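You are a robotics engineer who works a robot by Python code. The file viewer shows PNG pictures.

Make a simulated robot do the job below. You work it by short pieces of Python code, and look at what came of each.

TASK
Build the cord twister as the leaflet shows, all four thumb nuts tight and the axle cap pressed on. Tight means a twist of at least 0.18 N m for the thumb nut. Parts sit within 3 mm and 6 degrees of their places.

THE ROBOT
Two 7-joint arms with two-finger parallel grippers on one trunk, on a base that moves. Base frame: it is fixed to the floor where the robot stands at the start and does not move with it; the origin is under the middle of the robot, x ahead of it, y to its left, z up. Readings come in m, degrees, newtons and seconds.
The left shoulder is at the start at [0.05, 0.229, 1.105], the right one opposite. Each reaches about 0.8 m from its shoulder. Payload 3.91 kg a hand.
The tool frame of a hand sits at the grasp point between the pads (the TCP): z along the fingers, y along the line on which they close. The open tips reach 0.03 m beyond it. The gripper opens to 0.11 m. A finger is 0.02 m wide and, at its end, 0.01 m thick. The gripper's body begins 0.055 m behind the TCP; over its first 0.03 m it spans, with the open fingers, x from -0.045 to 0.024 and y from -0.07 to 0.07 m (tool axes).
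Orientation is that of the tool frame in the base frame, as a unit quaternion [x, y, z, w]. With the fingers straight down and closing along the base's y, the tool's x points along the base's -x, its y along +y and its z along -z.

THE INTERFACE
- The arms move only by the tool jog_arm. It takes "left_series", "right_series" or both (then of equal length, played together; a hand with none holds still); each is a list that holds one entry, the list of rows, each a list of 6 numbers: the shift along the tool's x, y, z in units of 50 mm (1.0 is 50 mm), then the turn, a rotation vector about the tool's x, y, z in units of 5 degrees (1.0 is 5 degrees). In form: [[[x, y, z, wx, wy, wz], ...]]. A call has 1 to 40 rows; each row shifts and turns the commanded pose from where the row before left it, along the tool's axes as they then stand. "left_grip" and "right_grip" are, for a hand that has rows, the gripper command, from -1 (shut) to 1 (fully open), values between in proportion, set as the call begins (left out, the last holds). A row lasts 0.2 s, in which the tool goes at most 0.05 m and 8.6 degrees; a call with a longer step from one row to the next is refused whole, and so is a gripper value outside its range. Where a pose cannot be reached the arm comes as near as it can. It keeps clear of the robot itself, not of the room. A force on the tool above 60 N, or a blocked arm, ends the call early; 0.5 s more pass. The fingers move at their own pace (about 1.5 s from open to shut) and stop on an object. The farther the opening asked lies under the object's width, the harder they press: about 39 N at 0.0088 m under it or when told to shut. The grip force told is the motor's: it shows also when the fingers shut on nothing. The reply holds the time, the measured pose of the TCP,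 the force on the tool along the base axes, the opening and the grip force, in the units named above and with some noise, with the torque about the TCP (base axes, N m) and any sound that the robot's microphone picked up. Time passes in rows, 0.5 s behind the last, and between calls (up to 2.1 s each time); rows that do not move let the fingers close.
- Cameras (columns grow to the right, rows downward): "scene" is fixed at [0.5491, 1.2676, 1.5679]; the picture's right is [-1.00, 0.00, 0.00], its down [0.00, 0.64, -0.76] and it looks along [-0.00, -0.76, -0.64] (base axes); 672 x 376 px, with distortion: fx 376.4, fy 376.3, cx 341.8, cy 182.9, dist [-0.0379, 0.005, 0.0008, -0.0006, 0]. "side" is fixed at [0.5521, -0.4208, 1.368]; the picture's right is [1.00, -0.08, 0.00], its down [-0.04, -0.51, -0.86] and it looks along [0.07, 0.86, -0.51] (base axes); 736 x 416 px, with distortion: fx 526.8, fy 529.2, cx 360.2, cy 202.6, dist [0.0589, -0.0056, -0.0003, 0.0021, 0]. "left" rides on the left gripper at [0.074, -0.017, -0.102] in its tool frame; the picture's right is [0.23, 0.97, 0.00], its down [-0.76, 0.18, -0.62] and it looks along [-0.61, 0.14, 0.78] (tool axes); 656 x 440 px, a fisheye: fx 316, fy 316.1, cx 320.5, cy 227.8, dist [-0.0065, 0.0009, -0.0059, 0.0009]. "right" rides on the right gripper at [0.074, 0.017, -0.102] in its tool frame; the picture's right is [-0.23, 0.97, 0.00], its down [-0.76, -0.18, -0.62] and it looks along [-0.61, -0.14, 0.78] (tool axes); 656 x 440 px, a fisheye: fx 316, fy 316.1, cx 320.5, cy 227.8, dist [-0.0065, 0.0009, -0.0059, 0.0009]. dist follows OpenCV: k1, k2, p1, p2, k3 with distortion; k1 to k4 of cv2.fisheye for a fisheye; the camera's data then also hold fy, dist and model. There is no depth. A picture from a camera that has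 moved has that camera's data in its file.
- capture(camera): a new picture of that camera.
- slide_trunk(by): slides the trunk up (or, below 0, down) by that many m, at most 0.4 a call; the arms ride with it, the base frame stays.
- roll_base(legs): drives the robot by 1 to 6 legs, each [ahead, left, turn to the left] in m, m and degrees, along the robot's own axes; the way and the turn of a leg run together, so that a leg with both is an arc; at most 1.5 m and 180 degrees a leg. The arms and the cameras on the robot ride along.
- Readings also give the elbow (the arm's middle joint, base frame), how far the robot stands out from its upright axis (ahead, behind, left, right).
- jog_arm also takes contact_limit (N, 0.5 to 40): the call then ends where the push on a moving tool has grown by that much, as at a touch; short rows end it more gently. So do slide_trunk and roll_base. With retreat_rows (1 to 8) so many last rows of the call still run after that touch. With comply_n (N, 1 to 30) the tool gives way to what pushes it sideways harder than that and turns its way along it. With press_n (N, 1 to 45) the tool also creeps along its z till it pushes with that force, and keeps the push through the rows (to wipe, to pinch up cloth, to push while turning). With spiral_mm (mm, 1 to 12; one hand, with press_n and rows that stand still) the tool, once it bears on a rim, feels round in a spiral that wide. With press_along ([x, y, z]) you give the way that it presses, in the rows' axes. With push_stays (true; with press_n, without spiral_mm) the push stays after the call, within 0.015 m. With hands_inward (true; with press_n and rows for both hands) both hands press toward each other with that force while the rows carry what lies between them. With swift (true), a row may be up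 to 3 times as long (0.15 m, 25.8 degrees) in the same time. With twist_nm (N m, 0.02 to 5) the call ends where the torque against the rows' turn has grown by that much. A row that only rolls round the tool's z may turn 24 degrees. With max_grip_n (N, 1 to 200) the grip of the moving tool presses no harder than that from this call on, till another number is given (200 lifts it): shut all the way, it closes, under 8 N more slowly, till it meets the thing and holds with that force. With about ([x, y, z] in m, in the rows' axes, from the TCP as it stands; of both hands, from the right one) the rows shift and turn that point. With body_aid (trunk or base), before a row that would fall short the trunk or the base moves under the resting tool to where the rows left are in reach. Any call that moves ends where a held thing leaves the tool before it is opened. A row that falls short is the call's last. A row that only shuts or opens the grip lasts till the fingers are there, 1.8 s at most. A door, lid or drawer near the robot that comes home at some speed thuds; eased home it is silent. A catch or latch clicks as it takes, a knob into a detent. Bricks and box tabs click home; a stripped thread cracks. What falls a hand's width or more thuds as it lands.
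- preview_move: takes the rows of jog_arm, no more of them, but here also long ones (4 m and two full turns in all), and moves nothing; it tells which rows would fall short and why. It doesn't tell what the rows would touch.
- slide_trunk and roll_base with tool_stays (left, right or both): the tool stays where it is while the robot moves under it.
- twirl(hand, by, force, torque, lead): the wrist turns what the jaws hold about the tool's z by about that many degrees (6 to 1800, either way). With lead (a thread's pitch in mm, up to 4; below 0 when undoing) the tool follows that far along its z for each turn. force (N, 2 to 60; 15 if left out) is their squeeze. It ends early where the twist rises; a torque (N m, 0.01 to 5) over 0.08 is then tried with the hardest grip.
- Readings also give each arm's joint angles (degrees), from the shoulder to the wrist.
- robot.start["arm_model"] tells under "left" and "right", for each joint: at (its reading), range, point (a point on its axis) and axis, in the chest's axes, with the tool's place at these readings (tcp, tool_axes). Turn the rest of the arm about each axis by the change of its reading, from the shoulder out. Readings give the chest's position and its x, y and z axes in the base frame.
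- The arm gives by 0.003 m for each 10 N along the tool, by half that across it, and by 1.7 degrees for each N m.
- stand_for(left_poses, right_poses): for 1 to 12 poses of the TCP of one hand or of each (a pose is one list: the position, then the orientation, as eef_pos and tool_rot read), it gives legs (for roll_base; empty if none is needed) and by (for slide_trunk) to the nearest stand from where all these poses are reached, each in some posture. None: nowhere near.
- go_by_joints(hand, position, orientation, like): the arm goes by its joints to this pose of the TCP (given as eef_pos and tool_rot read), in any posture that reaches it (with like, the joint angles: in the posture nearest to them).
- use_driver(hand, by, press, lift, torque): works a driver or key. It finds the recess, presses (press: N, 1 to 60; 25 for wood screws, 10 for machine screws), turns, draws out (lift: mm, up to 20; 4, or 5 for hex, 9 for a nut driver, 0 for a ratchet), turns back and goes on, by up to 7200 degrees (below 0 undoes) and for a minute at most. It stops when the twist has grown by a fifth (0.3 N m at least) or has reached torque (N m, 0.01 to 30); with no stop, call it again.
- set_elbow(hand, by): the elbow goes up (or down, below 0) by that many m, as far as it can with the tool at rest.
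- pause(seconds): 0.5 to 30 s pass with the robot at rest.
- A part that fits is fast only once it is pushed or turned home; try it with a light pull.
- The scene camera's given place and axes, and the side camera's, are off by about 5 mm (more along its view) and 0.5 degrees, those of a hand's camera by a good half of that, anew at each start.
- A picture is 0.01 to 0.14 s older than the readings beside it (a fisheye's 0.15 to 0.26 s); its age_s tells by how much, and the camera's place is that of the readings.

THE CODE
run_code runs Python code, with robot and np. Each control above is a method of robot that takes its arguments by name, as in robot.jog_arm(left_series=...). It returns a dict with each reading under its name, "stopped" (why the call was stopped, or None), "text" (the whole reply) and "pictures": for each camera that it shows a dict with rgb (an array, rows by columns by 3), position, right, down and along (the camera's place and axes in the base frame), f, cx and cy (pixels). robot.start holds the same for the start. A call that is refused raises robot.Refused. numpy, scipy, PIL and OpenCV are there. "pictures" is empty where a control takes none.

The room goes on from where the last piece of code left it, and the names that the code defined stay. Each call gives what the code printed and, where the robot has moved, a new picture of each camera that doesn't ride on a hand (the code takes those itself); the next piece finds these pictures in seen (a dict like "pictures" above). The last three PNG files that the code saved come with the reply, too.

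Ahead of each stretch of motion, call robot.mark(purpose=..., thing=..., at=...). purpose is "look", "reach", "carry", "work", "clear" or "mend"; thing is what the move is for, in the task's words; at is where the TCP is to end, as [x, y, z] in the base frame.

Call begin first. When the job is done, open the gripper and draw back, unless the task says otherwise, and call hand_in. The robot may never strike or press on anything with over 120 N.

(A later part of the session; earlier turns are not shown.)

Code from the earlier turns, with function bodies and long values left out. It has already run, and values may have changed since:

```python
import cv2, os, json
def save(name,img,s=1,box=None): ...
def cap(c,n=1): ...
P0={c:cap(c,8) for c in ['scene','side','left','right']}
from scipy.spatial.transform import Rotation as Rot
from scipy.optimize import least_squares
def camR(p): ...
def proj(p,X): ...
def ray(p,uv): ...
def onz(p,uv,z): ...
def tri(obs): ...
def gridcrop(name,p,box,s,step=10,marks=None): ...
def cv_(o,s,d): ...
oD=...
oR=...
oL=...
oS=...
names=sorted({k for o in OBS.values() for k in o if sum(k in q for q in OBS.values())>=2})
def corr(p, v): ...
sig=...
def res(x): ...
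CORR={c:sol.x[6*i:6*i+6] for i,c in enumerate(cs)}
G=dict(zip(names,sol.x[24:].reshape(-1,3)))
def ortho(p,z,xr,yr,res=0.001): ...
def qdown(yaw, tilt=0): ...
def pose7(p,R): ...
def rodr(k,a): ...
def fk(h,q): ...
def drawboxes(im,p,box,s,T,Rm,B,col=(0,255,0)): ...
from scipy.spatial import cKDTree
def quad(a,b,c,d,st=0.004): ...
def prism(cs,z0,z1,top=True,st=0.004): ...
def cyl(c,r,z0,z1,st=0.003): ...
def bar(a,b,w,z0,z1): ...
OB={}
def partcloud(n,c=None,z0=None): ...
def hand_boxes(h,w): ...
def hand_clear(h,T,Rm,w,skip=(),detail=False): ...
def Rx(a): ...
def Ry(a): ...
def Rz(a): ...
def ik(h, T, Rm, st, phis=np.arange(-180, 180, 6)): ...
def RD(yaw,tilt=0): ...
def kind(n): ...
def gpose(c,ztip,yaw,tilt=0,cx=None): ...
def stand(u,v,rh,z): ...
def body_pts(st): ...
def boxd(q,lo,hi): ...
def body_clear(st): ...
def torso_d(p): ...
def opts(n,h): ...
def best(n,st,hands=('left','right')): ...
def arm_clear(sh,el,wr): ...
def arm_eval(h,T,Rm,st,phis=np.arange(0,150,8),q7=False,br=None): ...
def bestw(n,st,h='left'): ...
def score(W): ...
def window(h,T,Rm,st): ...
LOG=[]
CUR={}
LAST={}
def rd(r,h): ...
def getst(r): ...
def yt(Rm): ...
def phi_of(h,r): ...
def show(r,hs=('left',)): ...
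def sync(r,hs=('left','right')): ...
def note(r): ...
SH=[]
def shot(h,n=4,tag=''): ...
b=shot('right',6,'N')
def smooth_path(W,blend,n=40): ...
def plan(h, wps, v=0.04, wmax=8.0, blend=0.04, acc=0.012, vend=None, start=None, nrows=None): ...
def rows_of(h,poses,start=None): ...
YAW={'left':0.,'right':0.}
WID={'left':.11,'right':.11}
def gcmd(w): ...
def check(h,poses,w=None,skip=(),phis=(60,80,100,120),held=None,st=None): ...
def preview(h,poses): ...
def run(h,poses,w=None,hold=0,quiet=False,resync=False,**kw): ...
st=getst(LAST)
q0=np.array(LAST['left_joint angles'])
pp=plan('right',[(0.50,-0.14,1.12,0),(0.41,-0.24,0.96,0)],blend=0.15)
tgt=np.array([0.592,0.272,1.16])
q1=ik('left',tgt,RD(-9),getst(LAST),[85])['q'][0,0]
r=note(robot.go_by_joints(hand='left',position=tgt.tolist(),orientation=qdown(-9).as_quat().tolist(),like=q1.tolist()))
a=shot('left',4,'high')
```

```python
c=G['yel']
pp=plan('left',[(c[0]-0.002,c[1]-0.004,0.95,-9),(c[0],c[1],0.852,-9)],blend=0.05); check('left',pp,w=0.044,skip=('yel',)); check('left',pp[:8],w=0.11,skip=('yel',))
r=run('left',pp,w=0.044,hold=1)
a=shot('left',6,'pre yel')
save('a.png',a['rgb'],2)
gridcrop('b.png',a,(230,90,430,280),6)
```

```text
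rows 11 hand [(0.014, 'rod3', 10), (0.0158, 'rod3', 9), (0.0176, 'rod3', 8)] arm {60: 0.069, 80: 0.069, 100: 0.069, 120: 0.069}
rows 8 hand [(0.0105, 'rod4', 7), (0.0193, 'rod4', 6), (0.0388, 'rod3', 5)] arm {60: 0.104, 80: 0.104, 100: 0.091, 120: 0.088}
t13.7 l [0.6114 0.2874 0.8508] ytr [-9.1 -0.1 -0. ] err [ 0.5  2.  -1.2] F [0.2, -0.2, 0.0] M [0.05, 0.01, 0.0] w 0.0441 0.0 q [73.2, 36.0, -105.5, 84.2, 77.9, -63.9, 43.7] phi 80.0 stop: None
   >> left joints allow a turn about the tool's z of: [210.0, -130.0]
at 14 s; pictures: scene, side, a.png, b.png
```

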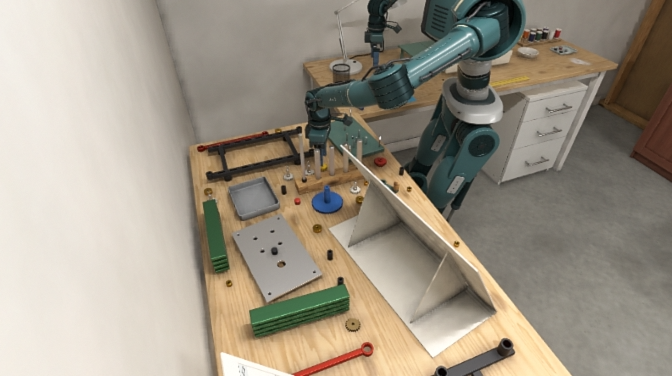

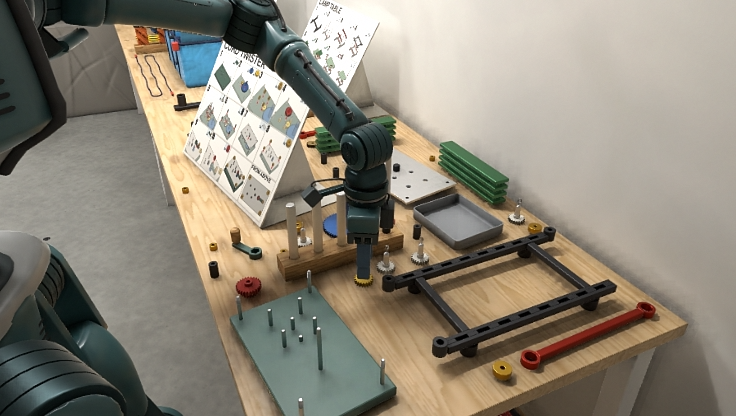

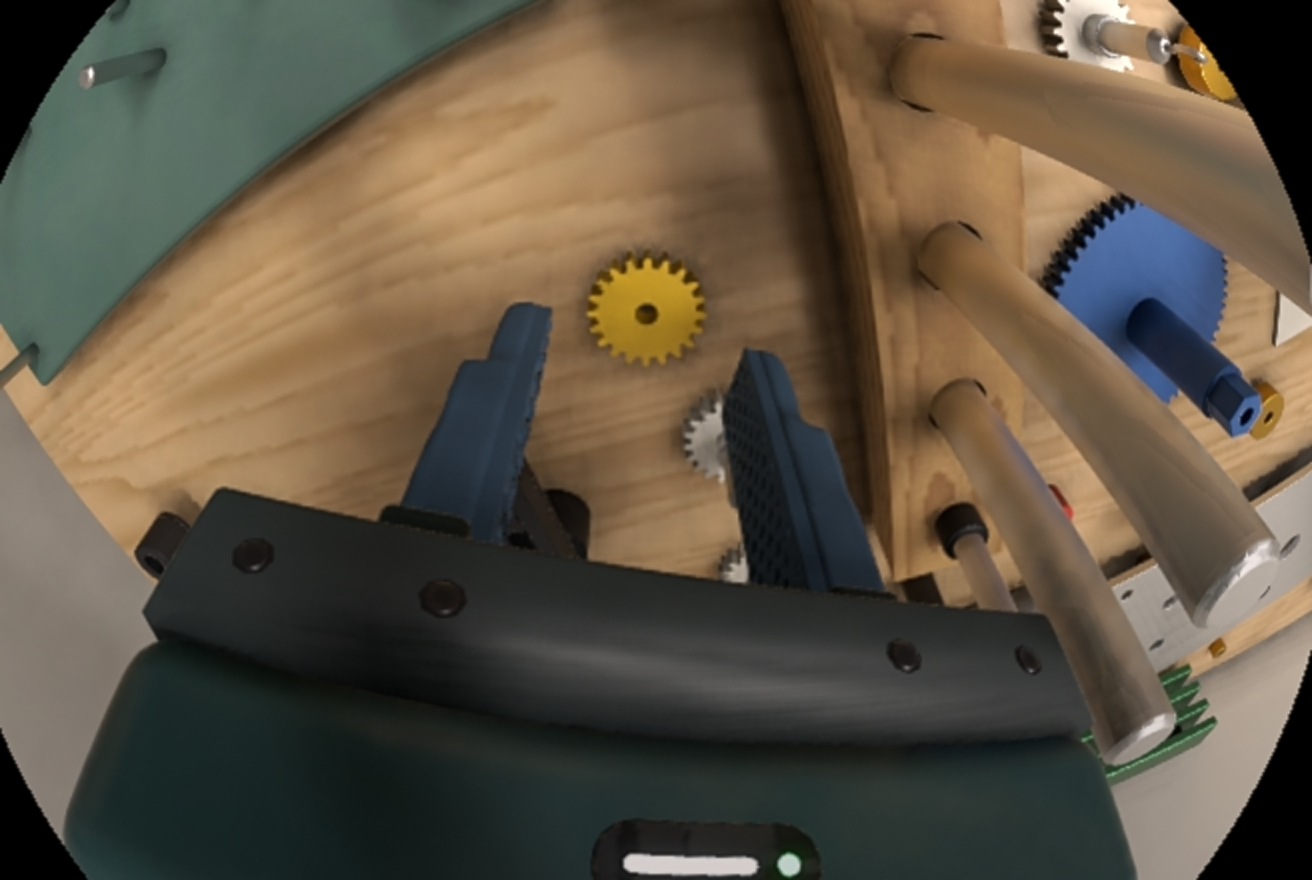

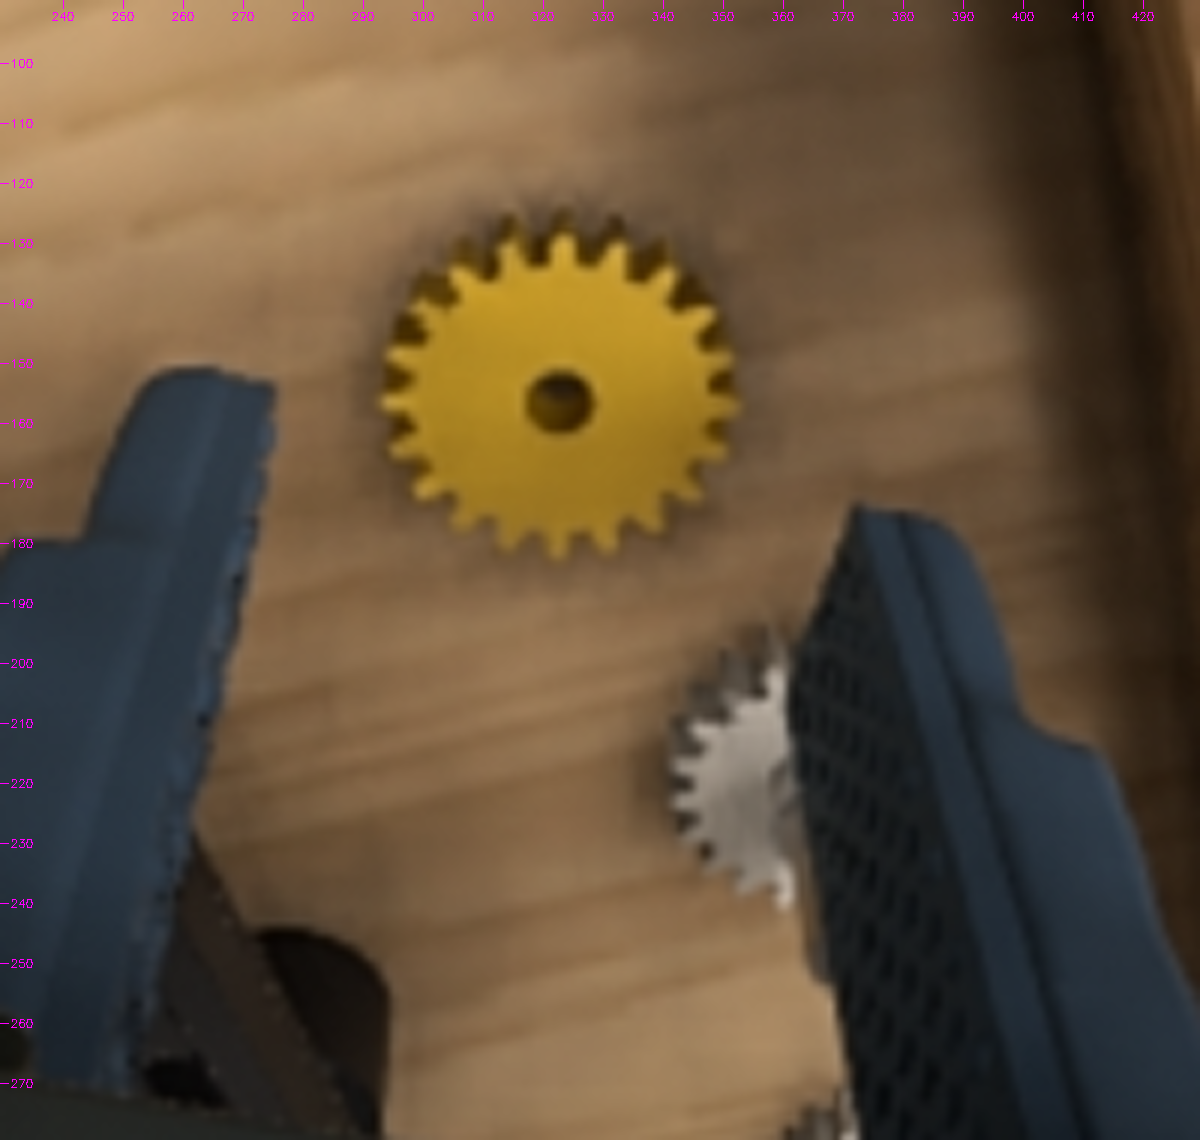

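```python
# nominal mounts
def nominal(h):
    s=1 if h=='left' else -1
    pos=np.array([0.0742,-s*0.0172,-0.1022]); al=-pos/np.linalg.norm(pos); al=np.array([-0.6078,s*0.1412,0.7814]); al/=np.linalg.norm(al)
    ri=np.array([s*abs(al[1]),abs(al[0]),0]); ri/=np.linalg.norm(ri); return pos,np.array([ri,np.cross(al,ri),al])
for p in SH:
    T,Rm=rd(p['read'],p['hand']); print(p['hand'],p['tag'],Rm.T@(p['position']-T),Rm.T@p['along'],Rm.T@p['right'],'| vs cmd',p['cur'][1].T@(p['position']-p['cur'][0]))
def sheet(name,items,half=12,s=9,cols=6):
    tiles=[]
    for p,uv,lab in items:
        M=np.array([[1/s,0,uv[0]-half],[0,1/s,uv[1]-half]]); t=cv2.warpAffine(p['rgb'],M,(2*half*s,2*half*s),flags=cv2.INTER_CUBIC|cv2.WARP_INVERSE_MAP)
        cv2.circle(t,(half*s,half*s),1,(0,255,0),-1); cv2.putText(t,lab,(2,12),0,.42,(255,0,255),1); tiles.append(t)
    while len(tiles)%cols: tiles.append(tiles[0]*0)
    save(name,np.vstack([np.hstack(tiles[i:i+cols]) for i in range(0,len(tiles),cols)]))
LS=[p for p in SH if p['hand']=='left']; RS=[p for p in SH if p['hand']=='right']
sheet('a.png',[(LS[3],(206,142),'open -y'),(LS[3],(434,190),'open +y'),(LS[3],(419,218),'open +y far'),(LS[4],(275,153.5),'44 -y'),(LS[4],(372,173.5),'44 +y'),(LS[4],(361,200),'44 +y far')],half=20,s=11,cols=3)
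def blob(p,uv,r,sign,it=4,search=4):
    g=p['f32'].mean(2) if 'f32' in p else p['rgb'].mean(2); g=sign*g.astype(np.float32)
    dog=cv2.GaussianBlur(g,(0,0),max(r*.6,.7))-cv2.GaussianBlur(g,(0,0),max(r*1.3,1.5))
    x,y=int(round(uv[0])),int(round(uv[1]))
    if x<search+2 or y<search+2 or x>g.shape[1]-search-3 or y>g.shape[0]-search-3: return None
    w=dog[y-search:y+search+1,x-search:x+search+1]; j,i=np.unravel_index(np.argmax(w),w.shape); x+=i-search; y+=j-search
    f=lambda a,b,c:0.5*(a-c)/(a-2*b+c)
    return np.array([x+np.clip(f(*dog[y,x-1:x+2]),-1,1),y+np.clip(f(*dog[y-1:y+2,x]),-1,1)])
FEAT={k:(0.003,-1) for k in ['yel','red','nut1','nut2','nut3','nut4','co1','co2','co3','pc1','pc2','pc3','blue']}
FEAT.update({k+'t':(0.002,1) for k in ['H1','H2','H3','H4','M','I','X']})
items=[]; NEW=[]
for i,p in enumerate(LS):
    if i==0: continue
    q=corr(p,CORR['left'])
    for k,(r_,sg) in FEAT.items():
        uv=proj(q,G[k]); 
        if not(6<uv[0]<650 and 6<uv[1]<290): continue
        b=blob(p,uv,r_*316/np.linalg.norm(G[k]-q['position']),sg,search=3)
        if b is not None: items.append((p,b,'%d %d %s %s'%(len(NEW),i,k,np.round(b-uv,1)))); NEW.append((i,k,b))
sheet('b.png',items,half=9,s=9,cols=9)
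```

```text
left start [ 0.0756 -0.0178 -0.1023] [-0.6088  0.1424  0.7804] [0.2284 0.9736 0.0005] | vs cmd [ 0.0756 -0.0178 -0.1023]
right start [ 0.0752  0.0167 -0.1036] [-0.6079 -0.1402  0.7816] [-0.2287  0.9735 -0.0032] | vs cmd [ 0.0752  0.0167 -0.1036]
left up [ 0.0736 -0.0171 -0.1031] [-0.6067  0.1418  0.7821] [ 0.2269  0.9739 -0.0007] | vs cmd [ 0.0736 -0.0171 -0.1031]
right up [ 0.0738  0.018  -0.1027] [-0.6077 -0.1406  0.7816] [-0.2271  0.9739 -0.0013] | vs cmd [ 0.0738  0.018  -0.1027]
left N [ 0.0741 -0.019  -0.1029] [-0.6062  0.1415  0.7826] [ 0.2267  0.974  -0.0003] | vs cmd [ 0.0741 -0.019  -0.1029]
right N [ 0.0746  0.0161 -0.101 ] [-0.6077 -0.1428  0.7812] [-0.2284  0.9736  0.0004] | vs cmd [ 0.0746  0.0161 -0.101 ]
left high [ 0.0731 -0.0169 -0.1029] [-0.6049  0.1413  0.7837] [ 0.2253  0.9743 -0.0017] | vs cmd [ 0.0729 -0.0165 -0.1029]
left pre yel [ 0.0727 -0.0181 -0.1027] [-0.6052  0.1382  0.784 ] [0.2244 0.9745 0.0014] | vs cmd [ 0.0723 -0.0159 -0.1016]
at 14 s; pictures: a.png, b.png
```

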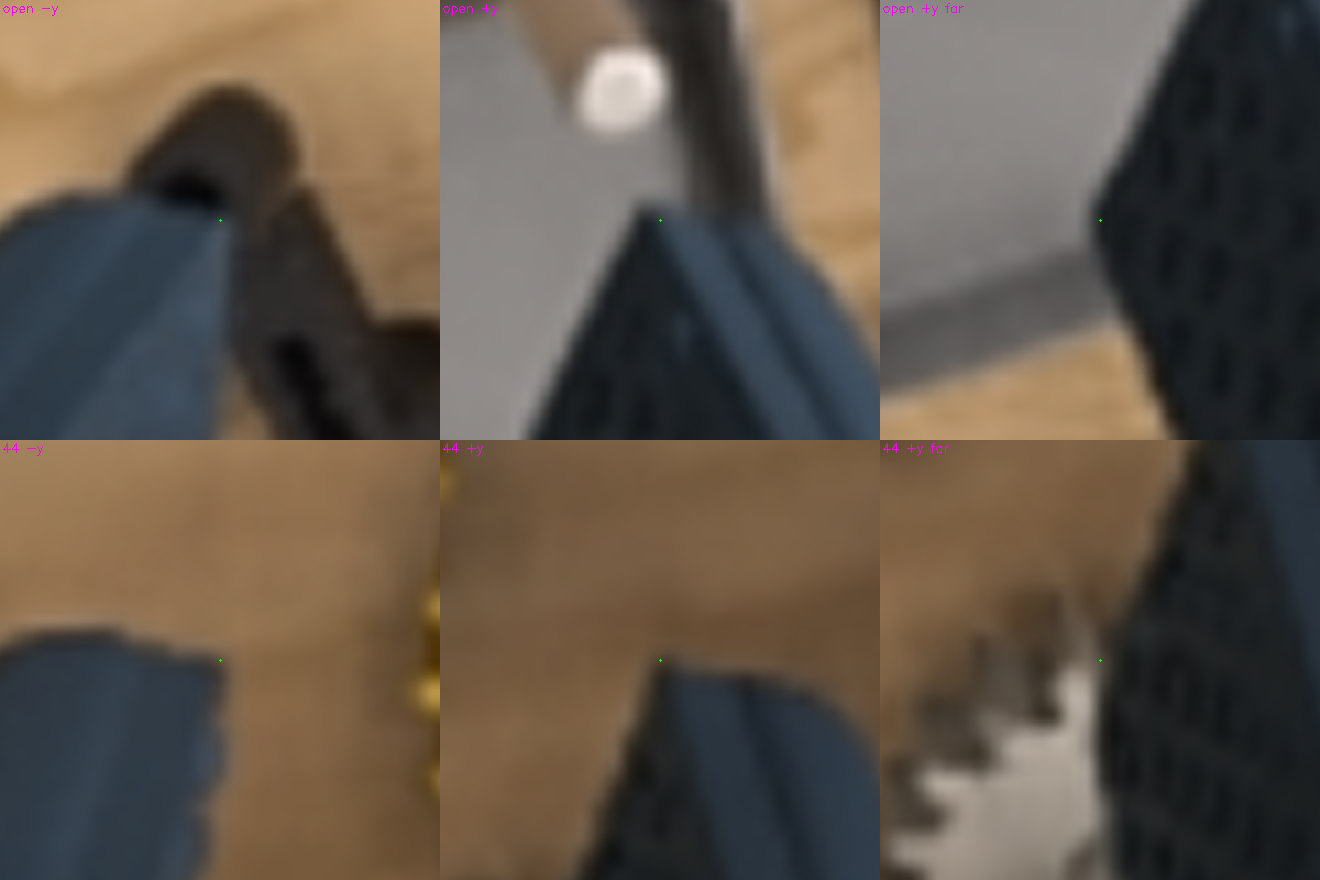

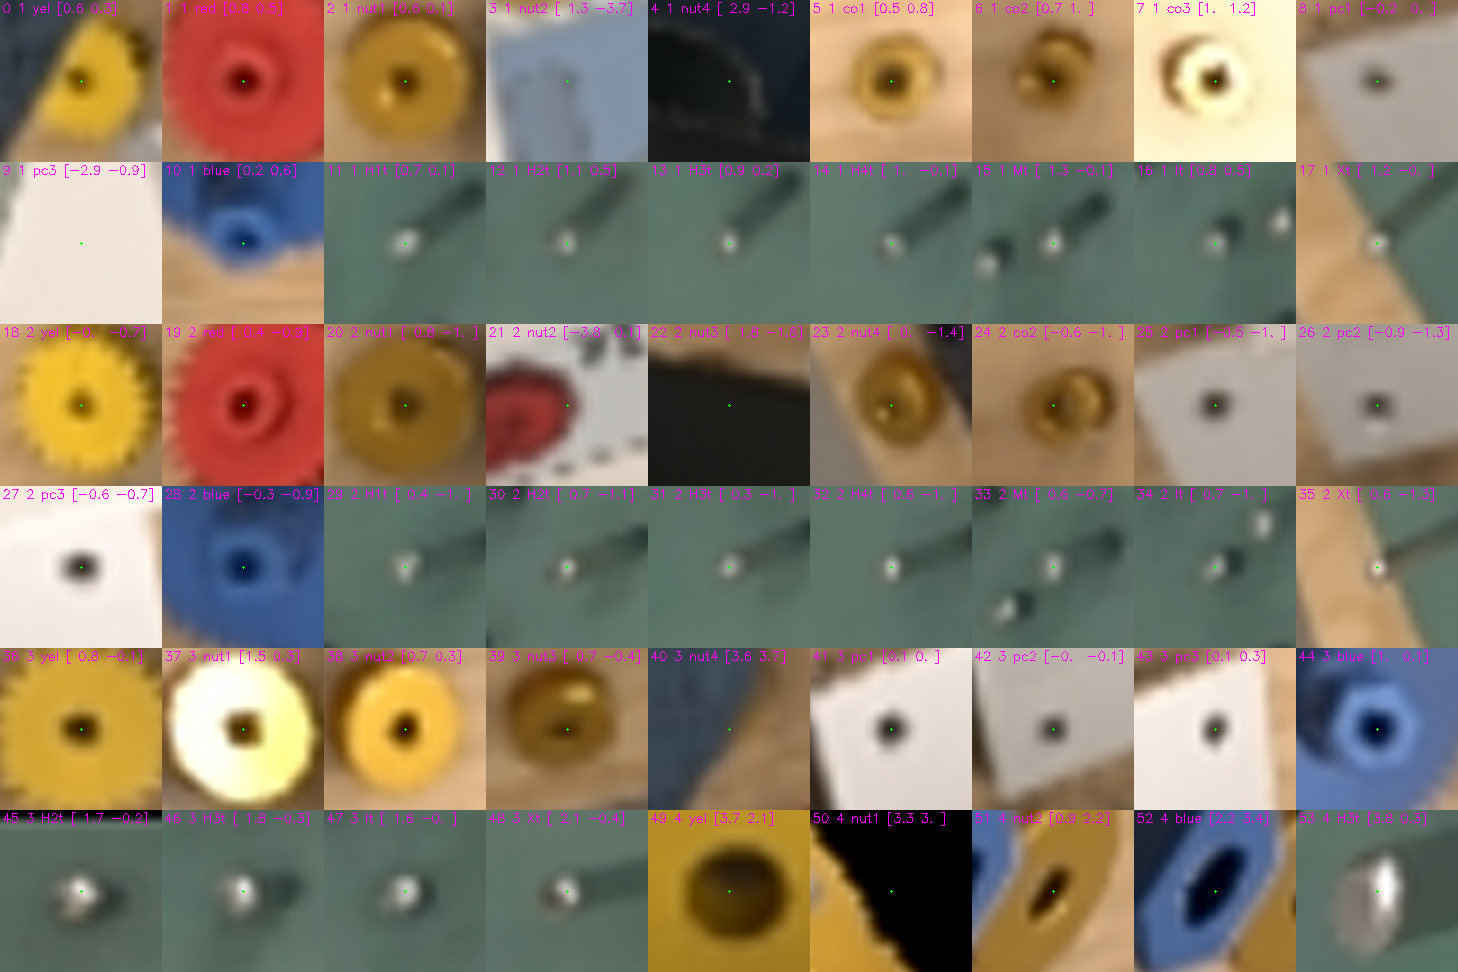

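```python
bad={3,4,9,21,22,24,40,49,50,53}
VIEWS=[('scene',P0['scene'],oS),('side',P0['side'],oD),('left',LS[0],oL),('right',RS[0],oR)]
for i in (1,2,3,4):
    o={k:b for j,(ii,k,b) in enumerate(NEW) if ii==i and j not in bad}
    if i==4: o['yel']=np.array([230+560/6-.5,90+402/6-.5]); o['rod2']=np.array([1235/2-.25,584/2-.25]); o['rod3']=np.array([1142/2-.25,738/2-.25]); del o['rod2'],o['rod3']
    VIEWS.append(('left',LS[i],o))
NOM={}
for h,s in (('left',1),('right',-1)):
    al=np.array([-0.6066,s*0.1413,0.7823]); al/=np.linalg.norm(al); ri=np.array([s*abs(al[1]),abs(al[0]),0]); ri/=np.linalg.norm(ri)
    NOM[h]=(np.array([0.0739,-s*0.0175,-0.1024]),np.array([ri,np.cross(al,ri),al]))
def handpose(p,cmd=True):
    h=p['hand']; T1,R1=rd(p['read'],h); R2=camR(p).T@NOM[h][1]; 
    Rs=[R1,R2]+([p['cur'][1]] if cmd else []); Rm=Rot.from_matrix(np.array(Rs)).mean().as_matrix()
    T2=np.asarray(p['position'])-R2@NOM[h][0]
    return np.mean([T1,T2]+([p['cur'][0]] if cmd else []),0),Rm
def camat(p,T,Rm,m=None):
    h=p['hand']; m=MOUNT[h] if m is None else m; q=dict(p); M=NOM[h][1]@Rot.from_rotvec(m[:3]).as_matrix().T@Rm.T
    q['right'],q['down'],q['along']=M; q['position']=T+Rm@(NOM[h][0]+m[3:]); return q
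FING=[((207.0,141.3),1,-1,.1099),((432.5,188.5),1,1,.1099),((418.1,217.5),-1,1,.1099),((275.7,153.5),1,-1,.0441),((371.5,173.5),1,1,.0441),((360.8,199.2),-1,1,.0441)]
nv=len(VIEWS); HP=[handpose(v[1],v[1]['tag'] in('high','pre yel')) if v[0] in NOM else None for v in VIEWS]
def res(x):
    r=[]; X=x[6*nv+15:].reshape(-1,3); m={'left':x[6*nv:6*nv+6],'right':x[6*nv+6:6*nv+12]}; fx=x[6*nv+12:6*nv+15]
    for i,(c,p,o) in enumerate(VIEWS):
        v=x[6*i:6*i+6]
        if c in NOM: q=camat(p,HP[i][0]+v[3:],Rot.from_rotvec(v[:3]).as_matrix()@HP[i][1],m[c]); r.append(v/([.001]*3+[.0005]*3))
        else: q=corr(p,v); r.append(v/sig[c])
        idx=[j for j,n in enumerate(names) if n in o]
        r.append(((proj(q,X[idx])-np.array([o[names[j]] for j in idx]))/0.35).ravel())
    for h in m: r.append(m[h]/([.005]*3+[.003]*3))
    q=camat(LS[0],np.zeros(3),np.eye(3),m['left'])
    r.append(((proj(q,np.array([[a*(.0095+fx[0]),b*(w/2+fx[1]),.03+fx[2]] for _,a,b,w in FING]))-np.array([f[0] for f in FING]))/0.4).ravel()); r.append(fx/[.001,.0005,.0005])
    Gx=dict(zip(names,X))
    for k in ['A','B','C','D','H1','H2','H3','H4','M','X']: r.append((Gx[k+'t'][:2]-Gx[k+'b'][:2])/0.0005)
    for grp,s in [(['At','Bt','Ct','Dt'],.0007),([k+'b' for k in ['A','B','C','D','H1','H2','H3','H4','M','X']],.0005),(['co1','co2','co3','co4'],.0005),(['sp1','sp2','sp3','sp4'],.0005),(['nut1','nut2','nut3','nut4'],.0005),(['g1','g2','g3','g4'],.001),(['H1t','H2t','H3t','H4t'],.0005),(['pc1','pc2','pc3','ph1','ph2','ph3','ph4'],.0005)]:
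        z=np.array([Gx[k][2] for k in grp]); r.append((z-z.mean())/s)
    return np.concatenate(r)
sol=least_squares(res,np.r_[np.zeros(6*nv+15),np.array([G[n] for n in names]).ravel()],loss='soft_l1',x_scale=1e-3,max_nfev=30)
x=sol.x; sd=np.sqrt(np.diag(np.linalg.inv(sol.jac.T@sol.jac)))
MOUNT={'left':x[6*nv:6*nv+6],'right':x[6*nv+6:6*nv+12]}; print(MOUNT,sd[6*nv:6*nv+6],x[6*nv+12:6*nv+15],np.sqrt(np.mean(sol.fun**2)))
print(x[:6*nv].reshape(-1,6))
G2=dict(zip(names,x[6*nv+15:].reshape(-1,3)))
for n in names: print(n,G2[n],((G2[n]-G[n])*1000).round(1),end=' | ')
G.update(G2); S=corr(P0['scene'],x[:6]); D=corr(P0['side'],x[6:12]); CORR['scene']=x[:6]; CORR['side']=x[6:12]
q=camat(LS[0],np.zeros(3),np.eye(3)); print(proj(q,np.array([[a*(.0095+x[6*nv+12]),b*(w/2+x[6*nv+13]),.03+x[6*nv+14]] for _,a,b,w in FING]))-np.array([f[0] for f in FING]))
```

```text
{'left': array([-0.0002,  0.0067, -0.0016, -0.0018,  0.0005,  0.0009]), 'right': array([-0.0093, -0.0032, -0.0062, -0.0003,  0.0009,  0.002 ])} [0.0013 0.0015 0.0015 0.0005 0.0003 0.0009] [-0.0004  0.0009 -0.0002] 0.8022221669421145
[[-0.0071 -0.0044 -0.0016  0.0048  0.0048  0.014 ]
 [ 0.0006 -0.0027 -0.0045 -0.0016  0.0013  0.0074]
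 [ 0.0008  0.0003 -0.0003  0.0004  0.0003  0.0001]
 [ 0.0002 -0.0001  0.0001  0.      0.     -0.    ]
 [-0.0005  0.0002  0.0001 -0.0003 -0.0002 -0.    ]
 [-0.0003 -0.0004  0.0004  0.0001 -0.0001  0.0003]
 [ 0.0005  0.0001 -0.0006 -0.      0.0005  0.0001]
 [-0.0002  0.      0.     -0.0001 -0.0007 -0.0002]]
Ab [0.4172 0.1911 0.8076] [ 0.4  1.6 -0.8] | At [0.4172 0.1917 0.8489] [ 0.4  1.7 -1. ] | Bb [0.5201 0.2443 0.8075] [-0.3  1.6 -0.7] | Bt [0.5202 0.2445 0.849 ] [-0.3  1.6 -1. ] | Cb [0.6157 0.057  0.808 ] [-0.3  2.9 -1.1] | Ct [0.6157 0.0576 0.8482] [-0.3  2.9 -1.1] | Db [0.5134 0.004  0.8078] [ 0.4  2.9 -1. ] | Dt [0.5131 0.0044 0.8486] [ 0.4  2.9 -1. ] | H1b [0.4631 0.1746 0.8074] [ 0.2  1.8 -0.7] | H1t [0.4631 0.175  0.836 ] [ 0.2  1.8 -0.9] | H2b [0.5064 0.1971 0.8075] [-0.1  1.9 -0.8] | H2t [0.506  0.1977 0.8355] [-0.   1.9 -1. ] | H3b [0.5285 0.1535 0.8075] [-0.1  2.1 -0.8] | H3t [0.5283 0.1542 0.8359] [-0.   2.2 -0.9] | H4b [0.4853 0.131  0.8074] [ 0.2  2.2 -0.7] | H4t [0.485  0.1315 0.8356] [ 0.2  2.2 -1. ] | It [0.5079 0.1405 0.8151] [ 0.3  2.1 -0.9] | Mb [0.4959 0.1641 0.8075] [ 0.1  2.  -0.8] | Mt [0.4958 0.1644 0.8279] [ 0.1  2.1 -1.1] | Xb [0.5357 0.0867 0.8076] [ 0.1  2.6 -0.9] | Xt [0.5354 0.0874 0.8793] [ 0.1  2.7 -1.5] | blue [0.5893 0.4558 0.8531] [-1.4  0.2 -0.5] | co1 [0.3406 0.3998 0.7993] [ 0.3  0.2 -0.6] | co2 [0.4709 0.3707 0.7993] [-0.2  0.8 -0.7] | co3 [0.2454 0.617  0.7994] [ 0.2 -0.9 -0.6] | co4 [0.8141 0.7368 0.7994] [-3.2 -0.8 -0.6] | crank [0.42   0.3721 0.8011] [-0.   0.7 -0.7] | g1 [0.5056 0.4024 0.8237] [-0.6  0.7 -0.9] | g2 [0.6513 0.3185 0.8235] [-1.2  1.4 -0.8] | g3 [0.7154 0.3396 0.8239] [-1.7  1.4 -0.8] | g4 [0.9288 0.4572 0.8235] [-3.2  1.1 -0.8] | knob [0.7141 0.656  0.8221] [-2.5 -0.6 -0.8] | nut1 [0.4932 0.4509 0.8031] [-0.9  0.6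 -0.8] | nut2 [0.6126 0.5646 0.8031] [-1.6 -0.  -0.6] | nut3 [0.9515 0.4137 0.8029] [-3.2  1.9 -0.7] | nut4 [0.7819 0.0768 0.803 ] [-1.5  3.  -0.7] | pc1 [0.7211 0.533  0.8062] [-2.3 -0.3 -0.7] | pc2 [0.8199 0.5933 0.8061] [-3.1 -0.6 -0.7] | pc3 [0.6118 0.7123 0.8063] [-2.  -1.3 -1. ] | ph1 [0.7315 0.5813 0.8061] [-2.4 -0.1 -0.5] | ph2 [0.773  0.6068 0.8062] [-2.7 -0.1 -0.8] | ph3 [0.7058 0.6233 0.8061] [-2.3 -0.4 -0.6] | ph4 [0.7476 0.6482 0.8061] [-2.7 -0.5 -0.6] | red [0.4195 0.2709 0.8131] [ 0.2  1.2 -0.7] | rod1 [0.4925 0.3246 0.9231] [-0.3  1.  -1.4] | rod2 [0.5347 0.3423 0.9221] [-0.6  1.  -1.3] | rod3 [0.5763 0.3583 0.9223] [-0.9  1.  -1.3] | rod4 [0.6181 0.3751 0.9217] [-1.2  1.  -1.3] | rod5 [0.6598 0.391  0.9874] [-1.5  0.9 -1.7] | sp1 [0.3554 0.3211 0.8152] [ 0.4  0.8 -0.7] | sp2 [0.721  0.4105 0.8152] [-1.9  1.  -0.7] | sp3 [0.5759 0.6578 0.8155] [-1.7 -0.9 -0.8] | sp4 [0.5493 0.7392 0.8153] [-1.7 -1.5 -0.7] | yel [0.6101 0.2869 0.7974] [-0.8  1.5 -0.6] | [[-0.0095  0.2713]
 [-0.325  -0.1344]
 [ 0.4349 -0.9739]
 [ 0.0803 -0.1427]
 [ 0.189  -0.0395]
 [-0.3028  4.9977]]
at 14 s; pictures: none, as the robot has not moved
```

```python
from scipy.ndimage import map_coordinates
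def wcam(p,cmd=True): return camat(p,*handpose(p,cmd))
def tcam(p): return camat(p,np.zeros(3),np.eye(3))
def samp(img,uv): return np.stack([map_coordinates(img[...,k],[uv[...,1],uv[...,0]],order=1,mode='nearest') for k in range(img.shape[2])],-1)
def circ(c,r,a0=0,a1=360,n=None,ax=None):
    n=n or max(8,int(abs(a1-a0)/360*2*np.pi*r/0.0005)); a=np.radians(np.linspace(a0,a1,n,endpoint=False)+(a1-a0)/n/2)
    E=np.eye(3) if ax is None else ax
    return np.asarray(c)+r*np.c_[np.cos(a),np.sin(a),0*a]@E.T, np.c_[-np.sin(a),np.cos(a),0*a]@E.T
def seg(a,b,n=12):
    a=np.asarray(a,float);b=np.asarray(b,float); return np.linspace(a,b,n),np.tile((b-a)/np.linalg.norm(b-a),(n,1))
def cat(*ms): return np.vstack([m[0] for m in ms]),np.vstack([m[1] for m in ms])
def sil(c,r,z0,z1,eye,n=10,sides=(1,-1)):
    d=np.asarray(eye[:2])-c[:2]; a=np.arctan2(d[1],d[0]); b=np.arccos(r/np.linalg.norm(d))
    return cat(*[seg([c[0]+r*np.cos(a+s*b),c[1]+r*np.sin(a+s*b),z0],[c[0]+r*np.cos(a+s*b),c[1]+r*np.sin(a+s*b),z1],n) for s in sides])
def toward(c,eye): return np.degrees(np.arctan2(eye[1]-c[1],eye[0]-c[0]))
def gearprof(c,N,ph,m=0.0015,n=5):
    rp=N*m/2; pts=[];tg=[]; k=np.arange(N)*2*np.pi/N+np.radians(ph)
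    def P(r,a): return np.stack([c[0]+r*np.cos(a),c[1]+r*np.sin(a),np.full_like(a,c[2])],-1)
    for s in (1,-1):
        for dr in (-.4*m,.4*m):
            hw=lambda d:(0.70*m-d*0.36)/(rp+d); A=P(rp+dr,k+s*hw(dr)); B=P(rp+dr+1e-5,k+s*hw(dr+1e-5)); pts.append(A); tg.append((B-A)/np.linalg.norm(B-A,axis=1)[:,None])
    return np.vstack(pts),np.vstack(tg)
def ring(c,N,ph,r):
    k=np.arange(N)*2*np.pi/N+np.radians(ph); return np.c_[c[0]+r*np.cos(k),c[1]+r*np.sin(k),np.full(N,c[2])],np.c_[-np.sin(k),np.cos(k),0*k]
def edges(q,X,Tg,rng,img=None,thr=2.0):
    img=q['f32'] if img is None else img
    uv=proj(q,X); t=proj(q,X+Tg*1e-4)-uv; t/=np.linalg.norm(t,axis=1)[:,None]; nr=np.c_[-t[:,1],t[:,0]]
    s=np.arange(-rng-1,rng+1.01,.25); pr=samp(img,uv[:,None]+nr[:,None]*s[None,:,None])
    g=np.linalg.norm(pr[:,6:]-pr[:,:-6],axis=2)/1.5; s=s[3:-3]; i=np.argmax(g*np.exp(-.5*(s/(rng*1.5))**2),1); gm=g[np.arange(len(g)),i]
    w=np.maximum(g-0.6*gm[:,None],0)*(np.abs(s[None]-s[i][:,None])<1.1); off=(w*s).sum(1)/np.maximum(w.sum(1),1e-9)
    ok=(gm>thr)&(i>0)&(i<len(s)-1)&(uv[:,0]>2)&(uv[:,0]<img.shape[1]-3)&(uv[:,1]>2)&(uv[:,1]<img.shape[0]-3)
    return uv+nr*off[:,None],nr,ok*np.minimum(gm/12,1)**.5
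def fit(q,fn,x0,prior=None,rngs=(4,2.5,1.5,1.2),scale=None,mask=None,thr=2.0,cam=None):
    x=np.array(x0,float); x0=x.copy(); cam=cam or (lambda x:q)
    for rng in rngs:
        e,nr,w=edges(cam(x),*fn(x),rng,thr=thr)
        if mask is not None: w=w*mask(e)
        def f(x):
            r=((proj(cam(x),fn(x)[0])-e)*nr).sum(1)*w/0.3
            r=np.sign(r)*np.sqrt(np.log1p(r*r))
            return r if prior is None else np.r_[r,(x-x0)/prior]
        so=least_squares(f,x,x_scale=1e-3 if prior is None else np.array(prior),method='lm' ); x=so.x
    r=((proj(cam(x),fn(x)[0])-e)*nr).sum(1); 
    try: sd=np.sqrt(np.diag(np.linalg.inv(so.jac.T@so.jac)))
    except: sd=None
    fit.e=e[w>0]; fit.sd=sd; fit.rms=np.median(np.abs(r[w>0])); fit.n=int((w>0).sum()); return x
def overlay(name,q,X,half=45,s=9,c=None,e=None):
    uv=proj(q,X); c=(uv.min(0)+uv.max(0))/2 if c is None else np.asarray(c,float); hx,hy=(half,half) if np.isscalar(half) else half
    M=np.array([[1/s,0,c[0]-hx],[0,1/s,c[1]-hy]]); t=cv2.warpAffine(q['rgb'],M,(int(2*hx*s),int(2*hy*s)),flags=cv2.INTER_CUBIC|cv2.WARP_INVERSE_MAP)
    for u in (uv-c+[hx,hy])*s: cv2.circle(t,(int(round(u[0])),int(round(u[1]))),1,(0,255,0),-1)
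    if e is not None:
        for u in (e-c+[hx,hy])*s: cv2.circle(t,(int(round(u[0])),int(round(u[1]))),1,(255,0,255),-1)
    if name: save(name,t)
    return t
def phase(q,c,N,r,a0=0,a1=360):
    a=np.radians(np.linspace(a0,a1,int((a1-a0)*2),endpoint=False)); X=np.c_[c[0]+r*np.cos(a),c[1]+r*np.sin(a),np.full(len(a),c[2])]
    v=samp(q['f32'],proj(q,X)); ref=samp(q['f32'],proj(q,c+(X-c)*(r-0.003)/r)); d=-np.linalg.norm(v-ref,axis=1); d-=d.mean()
    z=(d*np.exp(1j*N*a)).mean(); return np.degrees(np.angle(z))/N,abs(z)
a=SH[-1]; q=wcam(a); c=G['yel'].copy()
print([(N,round(phase(q,c,N,0.015)[1],1)) for N in range(16,24)]); ph=phase(q,c,20,.015)[0]
fn=lambda x:cat(circ([x[0],x[1],c[2]],x[2]),ring([x[0],x[1],c[2]],20,x[4],x[3]),ring([x[0],x[1],c[2]],20,x[4]+9,x[5]),gearprof([x[0],x[1],c[2]],20,x[4]))
x=fit(q,fn,[c[0],c[1],0.003,0.0165,ph,0.0132],prior=[.003,.003,.001,.001,3,.001],rngs=(2,1.5,1.2)); print(x,fit.sd,fit.rms)
X=fn(x)[0]; overlay('a.png',q,np.vstack([X,ring([x[0],x[1],c[2]-0.008],20,x[4],x[3])[0]]),half=38,s=14)
```

```text
[(16, np.float64(0.7)), (17, np.float64(0.5)), (18, np.float64(3.6)), (19, np.float64(13.5)), (20, np.float64(14.4)), (21, np.float64(13.7)), (22, np.float64(4.5)), (23, np.float64(0.9))]
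Traceback (most recent call last):
  File "code27", line 63, in <module>
    x=fit(q,fn,[c[0],c[1],0.003,0.0165,ph,0.0132],prior=[.003,.003,.001,.001,3,.001],rngs=(2,1.5,1.2)); print(x,fit.sd,fit.rms)
  File "code27", line 43, in fit
    so=least_squares(f,x,x_scale=1e-3 if prior is None else np.array(prior),method='lm' ); x=so.x
  File "code27", line 40, in f
    r=((proj(cam(x),fn(x)[0])-e)*nr).sum(1)*w/0.3
        ~~~~~~~~~~~~~~~~~~~~~^~
ValueError: operands could not be broadcast together with shapes (158,2) (157,2)
at 14 s; pictures: none, as the robot has not moved
```

```python
def circ(c,r,a0=0,a1=360,n=None,ax=None):
    n=n or max(8,int(round(abs(a1-a0)/9))); a=np.radians(np.linspace(a0,a1,n,endpoint=False)+(a1-a0)/n/2)
    E=np.eye(3) if ax is None else ax
    return np.asarray(c)+r*np.c_[np.cos(a),np.sin(a),0*a]@E.T, np.c_[-np.sin(a),np.cos(a),0*a]@E.T
x=fit(q,lambda x:circ([x[0],x[1],c[2]],x[2]),[c[0],c[1],.003],prior=[.003,.003,.001]); print(x,fit.rms); c[:2]=x[:2]
print([(N,round(phase(q,c,N,0.015)[1],1)) for N in range(16,24)]); ph=phase(q,c,20,.015)[0]
fn=lambda x:cat(circ([x[0],x[1],c[2]],x[2]),ring([x[0],x[1],c[2]],20,x[4],x[3]),ring([x[0],x[1],c[2]],20,x[4]+9,x[5]),gearprof([x[0],x[1],c[2]],20,x[4]))
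x=fit(q,fn,[c[0],c[1],0.003,0.0165,ph,0.0132],prior=[.003,.003,.001,.001,3,.001],rngs=(1.5,1.2)); print(x*1000,fit.sd,fit.rms)
X=fn(x)[0]; overlay('a.png',q,np.vstack([X,ring([x[0],x[1],c[2]-0.008],20,x[4],x[3])[0]]),half=38,s=14)
print(handpose(a)[0],CUR['left'][0])
```

```text
[0.6105 0.2877 0.0031] 0.06037566417215172
[(16, np.float64(0.3)), (17, np.float64(2.7)), (18, np.float64(0.5)), (19, np.float64(7.7)), (20, np.float64(25.7)), (21, np.float64(7.5)), (22, np.float64(2.4)), (23, np.float64(1.3))]
[ 610.4937  287.7403    3.0902   16.0742 3292.3837   13.4089] [0.     0.     0.     0.     0.1021 0.    ] 0.12777419532951273
[0.6115 0.2864 0.8512] [0.6109 0.2854 0.852 ]
at 14 s; pictures: a.png
```

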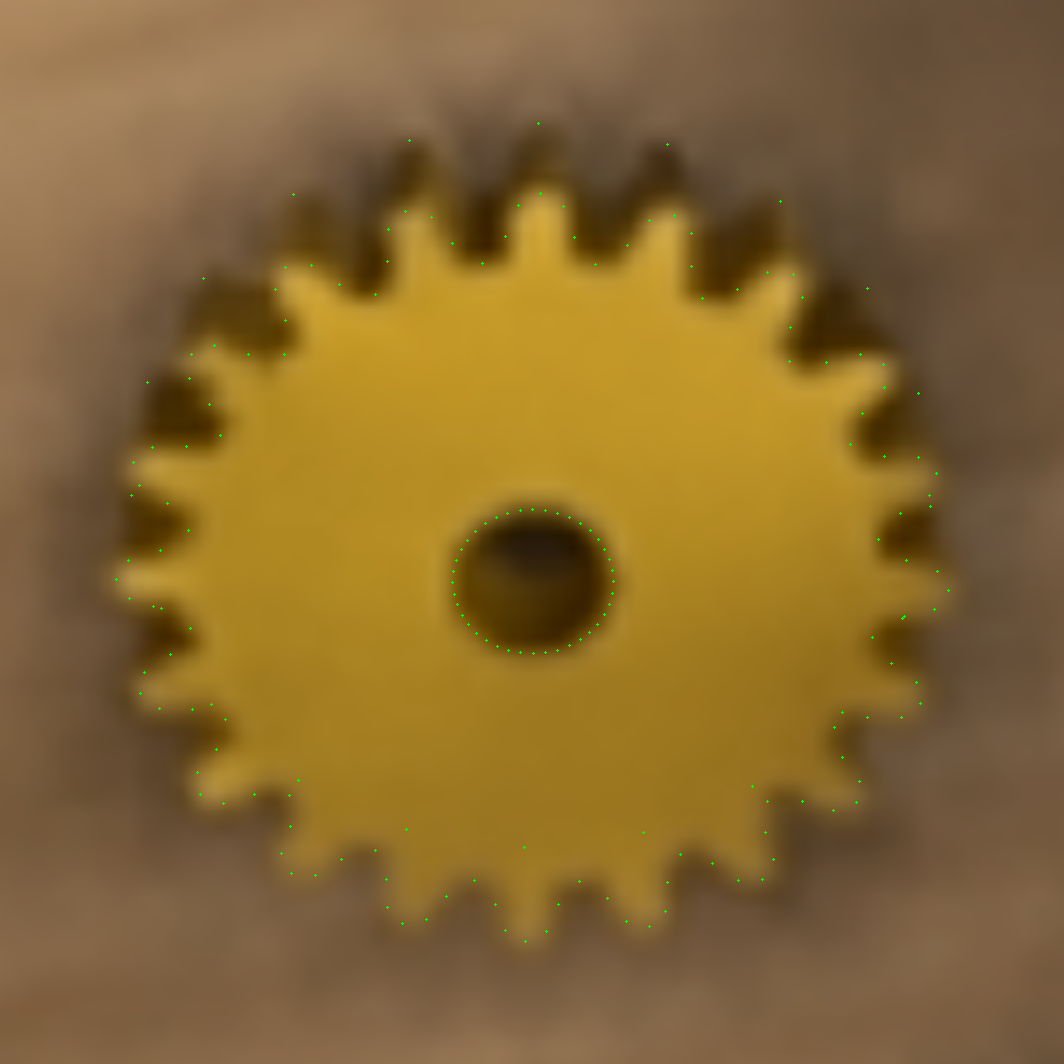

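```python
ZT=0.7897
def aim(h,p,W):
    # world point W measured in shot p -> commanded-frame point
    return np.asarray(W)+(p['cur'][0]-handpose(p)[0])
def grip(h,w=0.0,n=20,rows=1,**kw):
    r=note(robot.jog_arm(**{h+'_series':[[[0,0,0,0,0,0]]*rows],h+'_grip':gcmd(w)},**({'max_grip_n':n} if n else {}),**kw)); show(r,(h,)); WID[h]=r[h+'_gripper_width']; return r
g=aim('left',a,[x[0],x[1],ZT+0.0315]); print(g)
pp=plan('left',[(*g,-6)],v=0.015,acc=0.006); check('left',pp,w=0.044,skip=('yel',))
robot.mark(purpose='reach',thing='yellow gear',at=g.tolist())
r=run('left',pp,contact_limit=6)
if not r['stopped']:
    r=grip('left',0,20)
a=shot('left',6,'grip yel'); overlay('a.png',a,np.zeros((1,3)),half=(90,70),s=7,c=(322,185))
```

```text
[0.6098 0.2868 0.822 ]
rows 5 hand [(0.0107, 'rod3', 4), (0.0109, 'rod3', 3), (0.0116, 'rod3', 2)] arm {60: 0.059, 80: 0.059, 100: 0.059, 120: 0.052}
t15.4 l [0.6098 0.2891 0.8206] ytr [-5.8 -0.1  0.1] err [-0.   2.3 -1.4] F [-0.7, -0.2, -0.6] M [-0.01, 0.01, -0.04] w 0.0441 0.2 q [69.7, 34.5, -105.6, 80.5, 76.1, -61.1, 46.1] phi 79.0 stop: None
   >> left joints allow a turn about the tool's z of: [220.0, -130.0]
t16.8 l [0.6098 0.289  0.8206] ytr [-5.8 -0.   0.1] err [-0.   2.2 -1.4] F [-0.1, -0.8, 0.3] M [-0.06, 0.03, -0.01] w 0.0276 19.2 q [69.7, 34.5, -105.6, 80.5, 76.1, -61.1, 46.1] phi 79.0 stop: None
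   >> left joints allow a turn about the tool's z of: [220.0, -130.0]
at 17 s; pictures: scene, side, a.png
```

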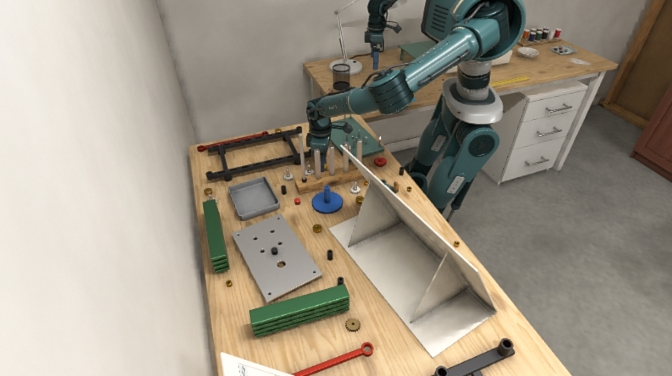

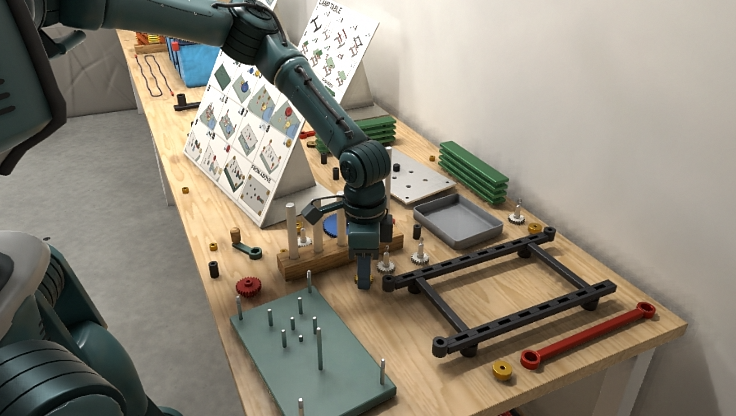

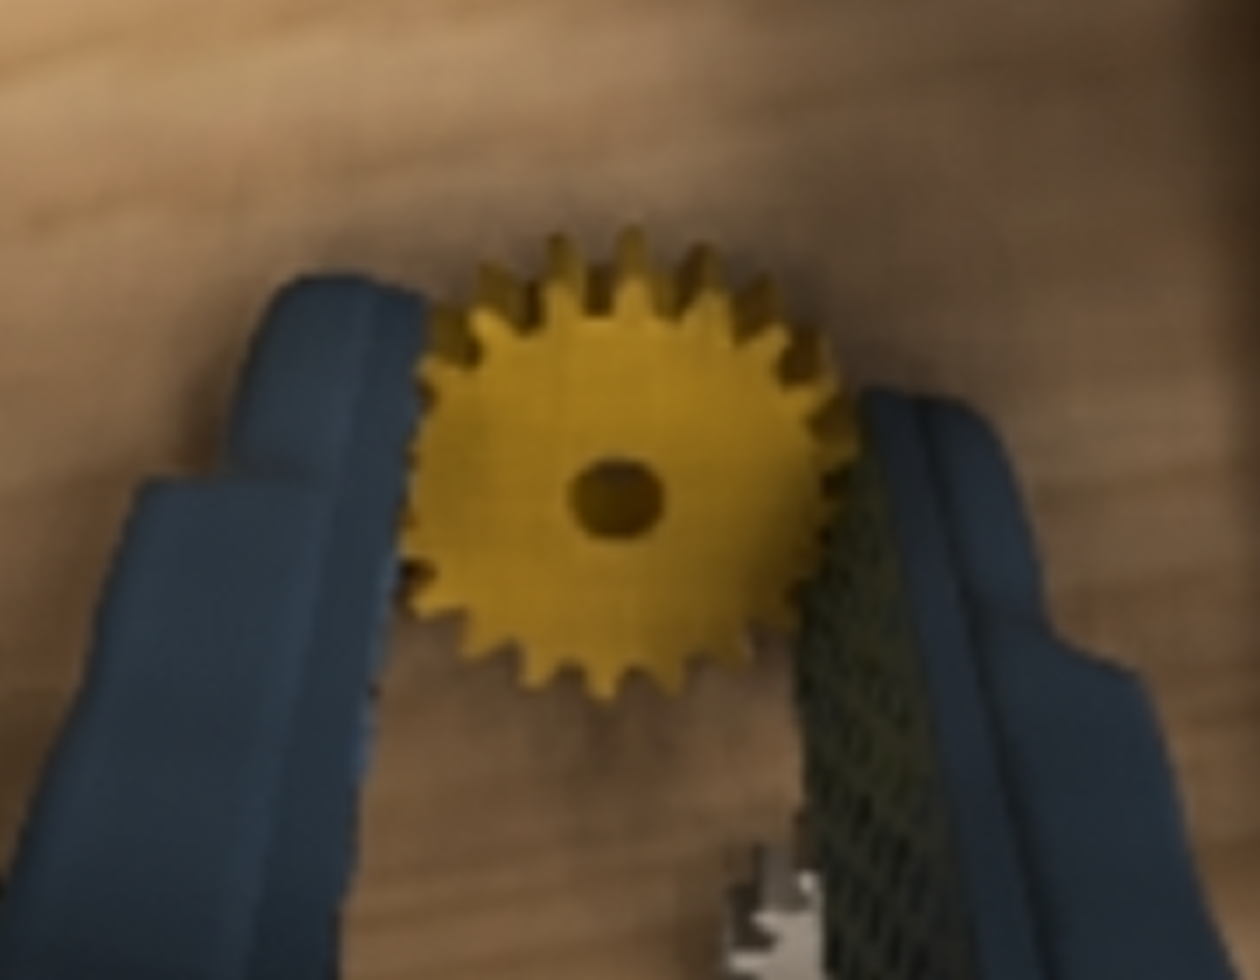

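```python
def vcam(p,T=None):
    # camera in a frame with the hand's world rotation and the TCP at the origin
    return camat(p,np.zeros(3) if T is None else T,handpose(p)[1])
def gearfit(q,c,N,arcs,rh=0.0031,fixz=False,ph=None,hole=True,pr=.003,m=.0015):
    c=np.array(c,float); rp=N*m/2
    if hole:
        x=fit(q,lambda x:circ([x[0],x[1],c[2]],x[2]),[c[0],c[1],rh],prior=[pr,pr,.0003]); c[:2]=x[:2]
    if ph is None:
        zs=[phase(q,c,N,rp,*ar) for ar in arcs]; ph=np.degrees(np.angle(sum(w*np.exp(1j*N*np.radians(p_)) for p_,w in zs)))/N
    def full(x): return cat(ring(x[:3],N,x[3],rp+m-x[4]),ring(x[:3],N,x[3]+180/N,rp-1.25*m+x[4]),gearprof(x[:3],N,x[3]))
    x0=np.r_[c,ph,0.00033,rh]; an=np.degrees(np.arctan2(*(full(x0)[0]-c)[:,1::-1].T)); keep=np.zeros(len(an),bool)
    for a0,a1 in arcs: keep|=((an-a0)%360)<=(a1-a0)
    fn=lambda x:cat(*([tuple(v[keep] for v in full(x))]+([circ(x[:3],x[5])] if hole else [])))
    x=fit(q,fn,x0,prior=[.002,.002,1e-6 if fixz else .003,3,.0002,.0005],rngs=(1.5,1.2,1.2)); gearfit.X=fn(x)[0]; return x
q=wcam(SH[-2]); x=gearfit(q,[0.6105,0.2877,0.7974],20,[(0,360)]); print('pre',x*1000,fit.sd*1000,fit.rms)
q=vcam(a); x=gearfit(q,[0,0,-0.0235],20,[(-6-50,-6+50),(174-55,174+55)]); print('held',x*1000,fit.sd*1000,fit.rms, handpose(a)[0], handpose(a)[1].T@x[:3])
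overlay('a.png',q,gearfit.X,half=45,s=11)
```

```text
pre [ 611.0272  287.7907  796.2926 3307.1602    0.3516    3.113 ] [ 0.1378  0.0251  0.2936 98.2099  0.0311  0.0297] 0.11289404087624968
held [   0.3703    0.0215  -24.149  3344.0718    0.3297    3.1377] [  0.1739   0.0315   0.2929 115.3308   0.0392   0.027 ] 0.11923436500764409 [0.61   0.2876 0.8213] [-0.0004  0.      0.0241]
at 17 s; pictures: a.png
```

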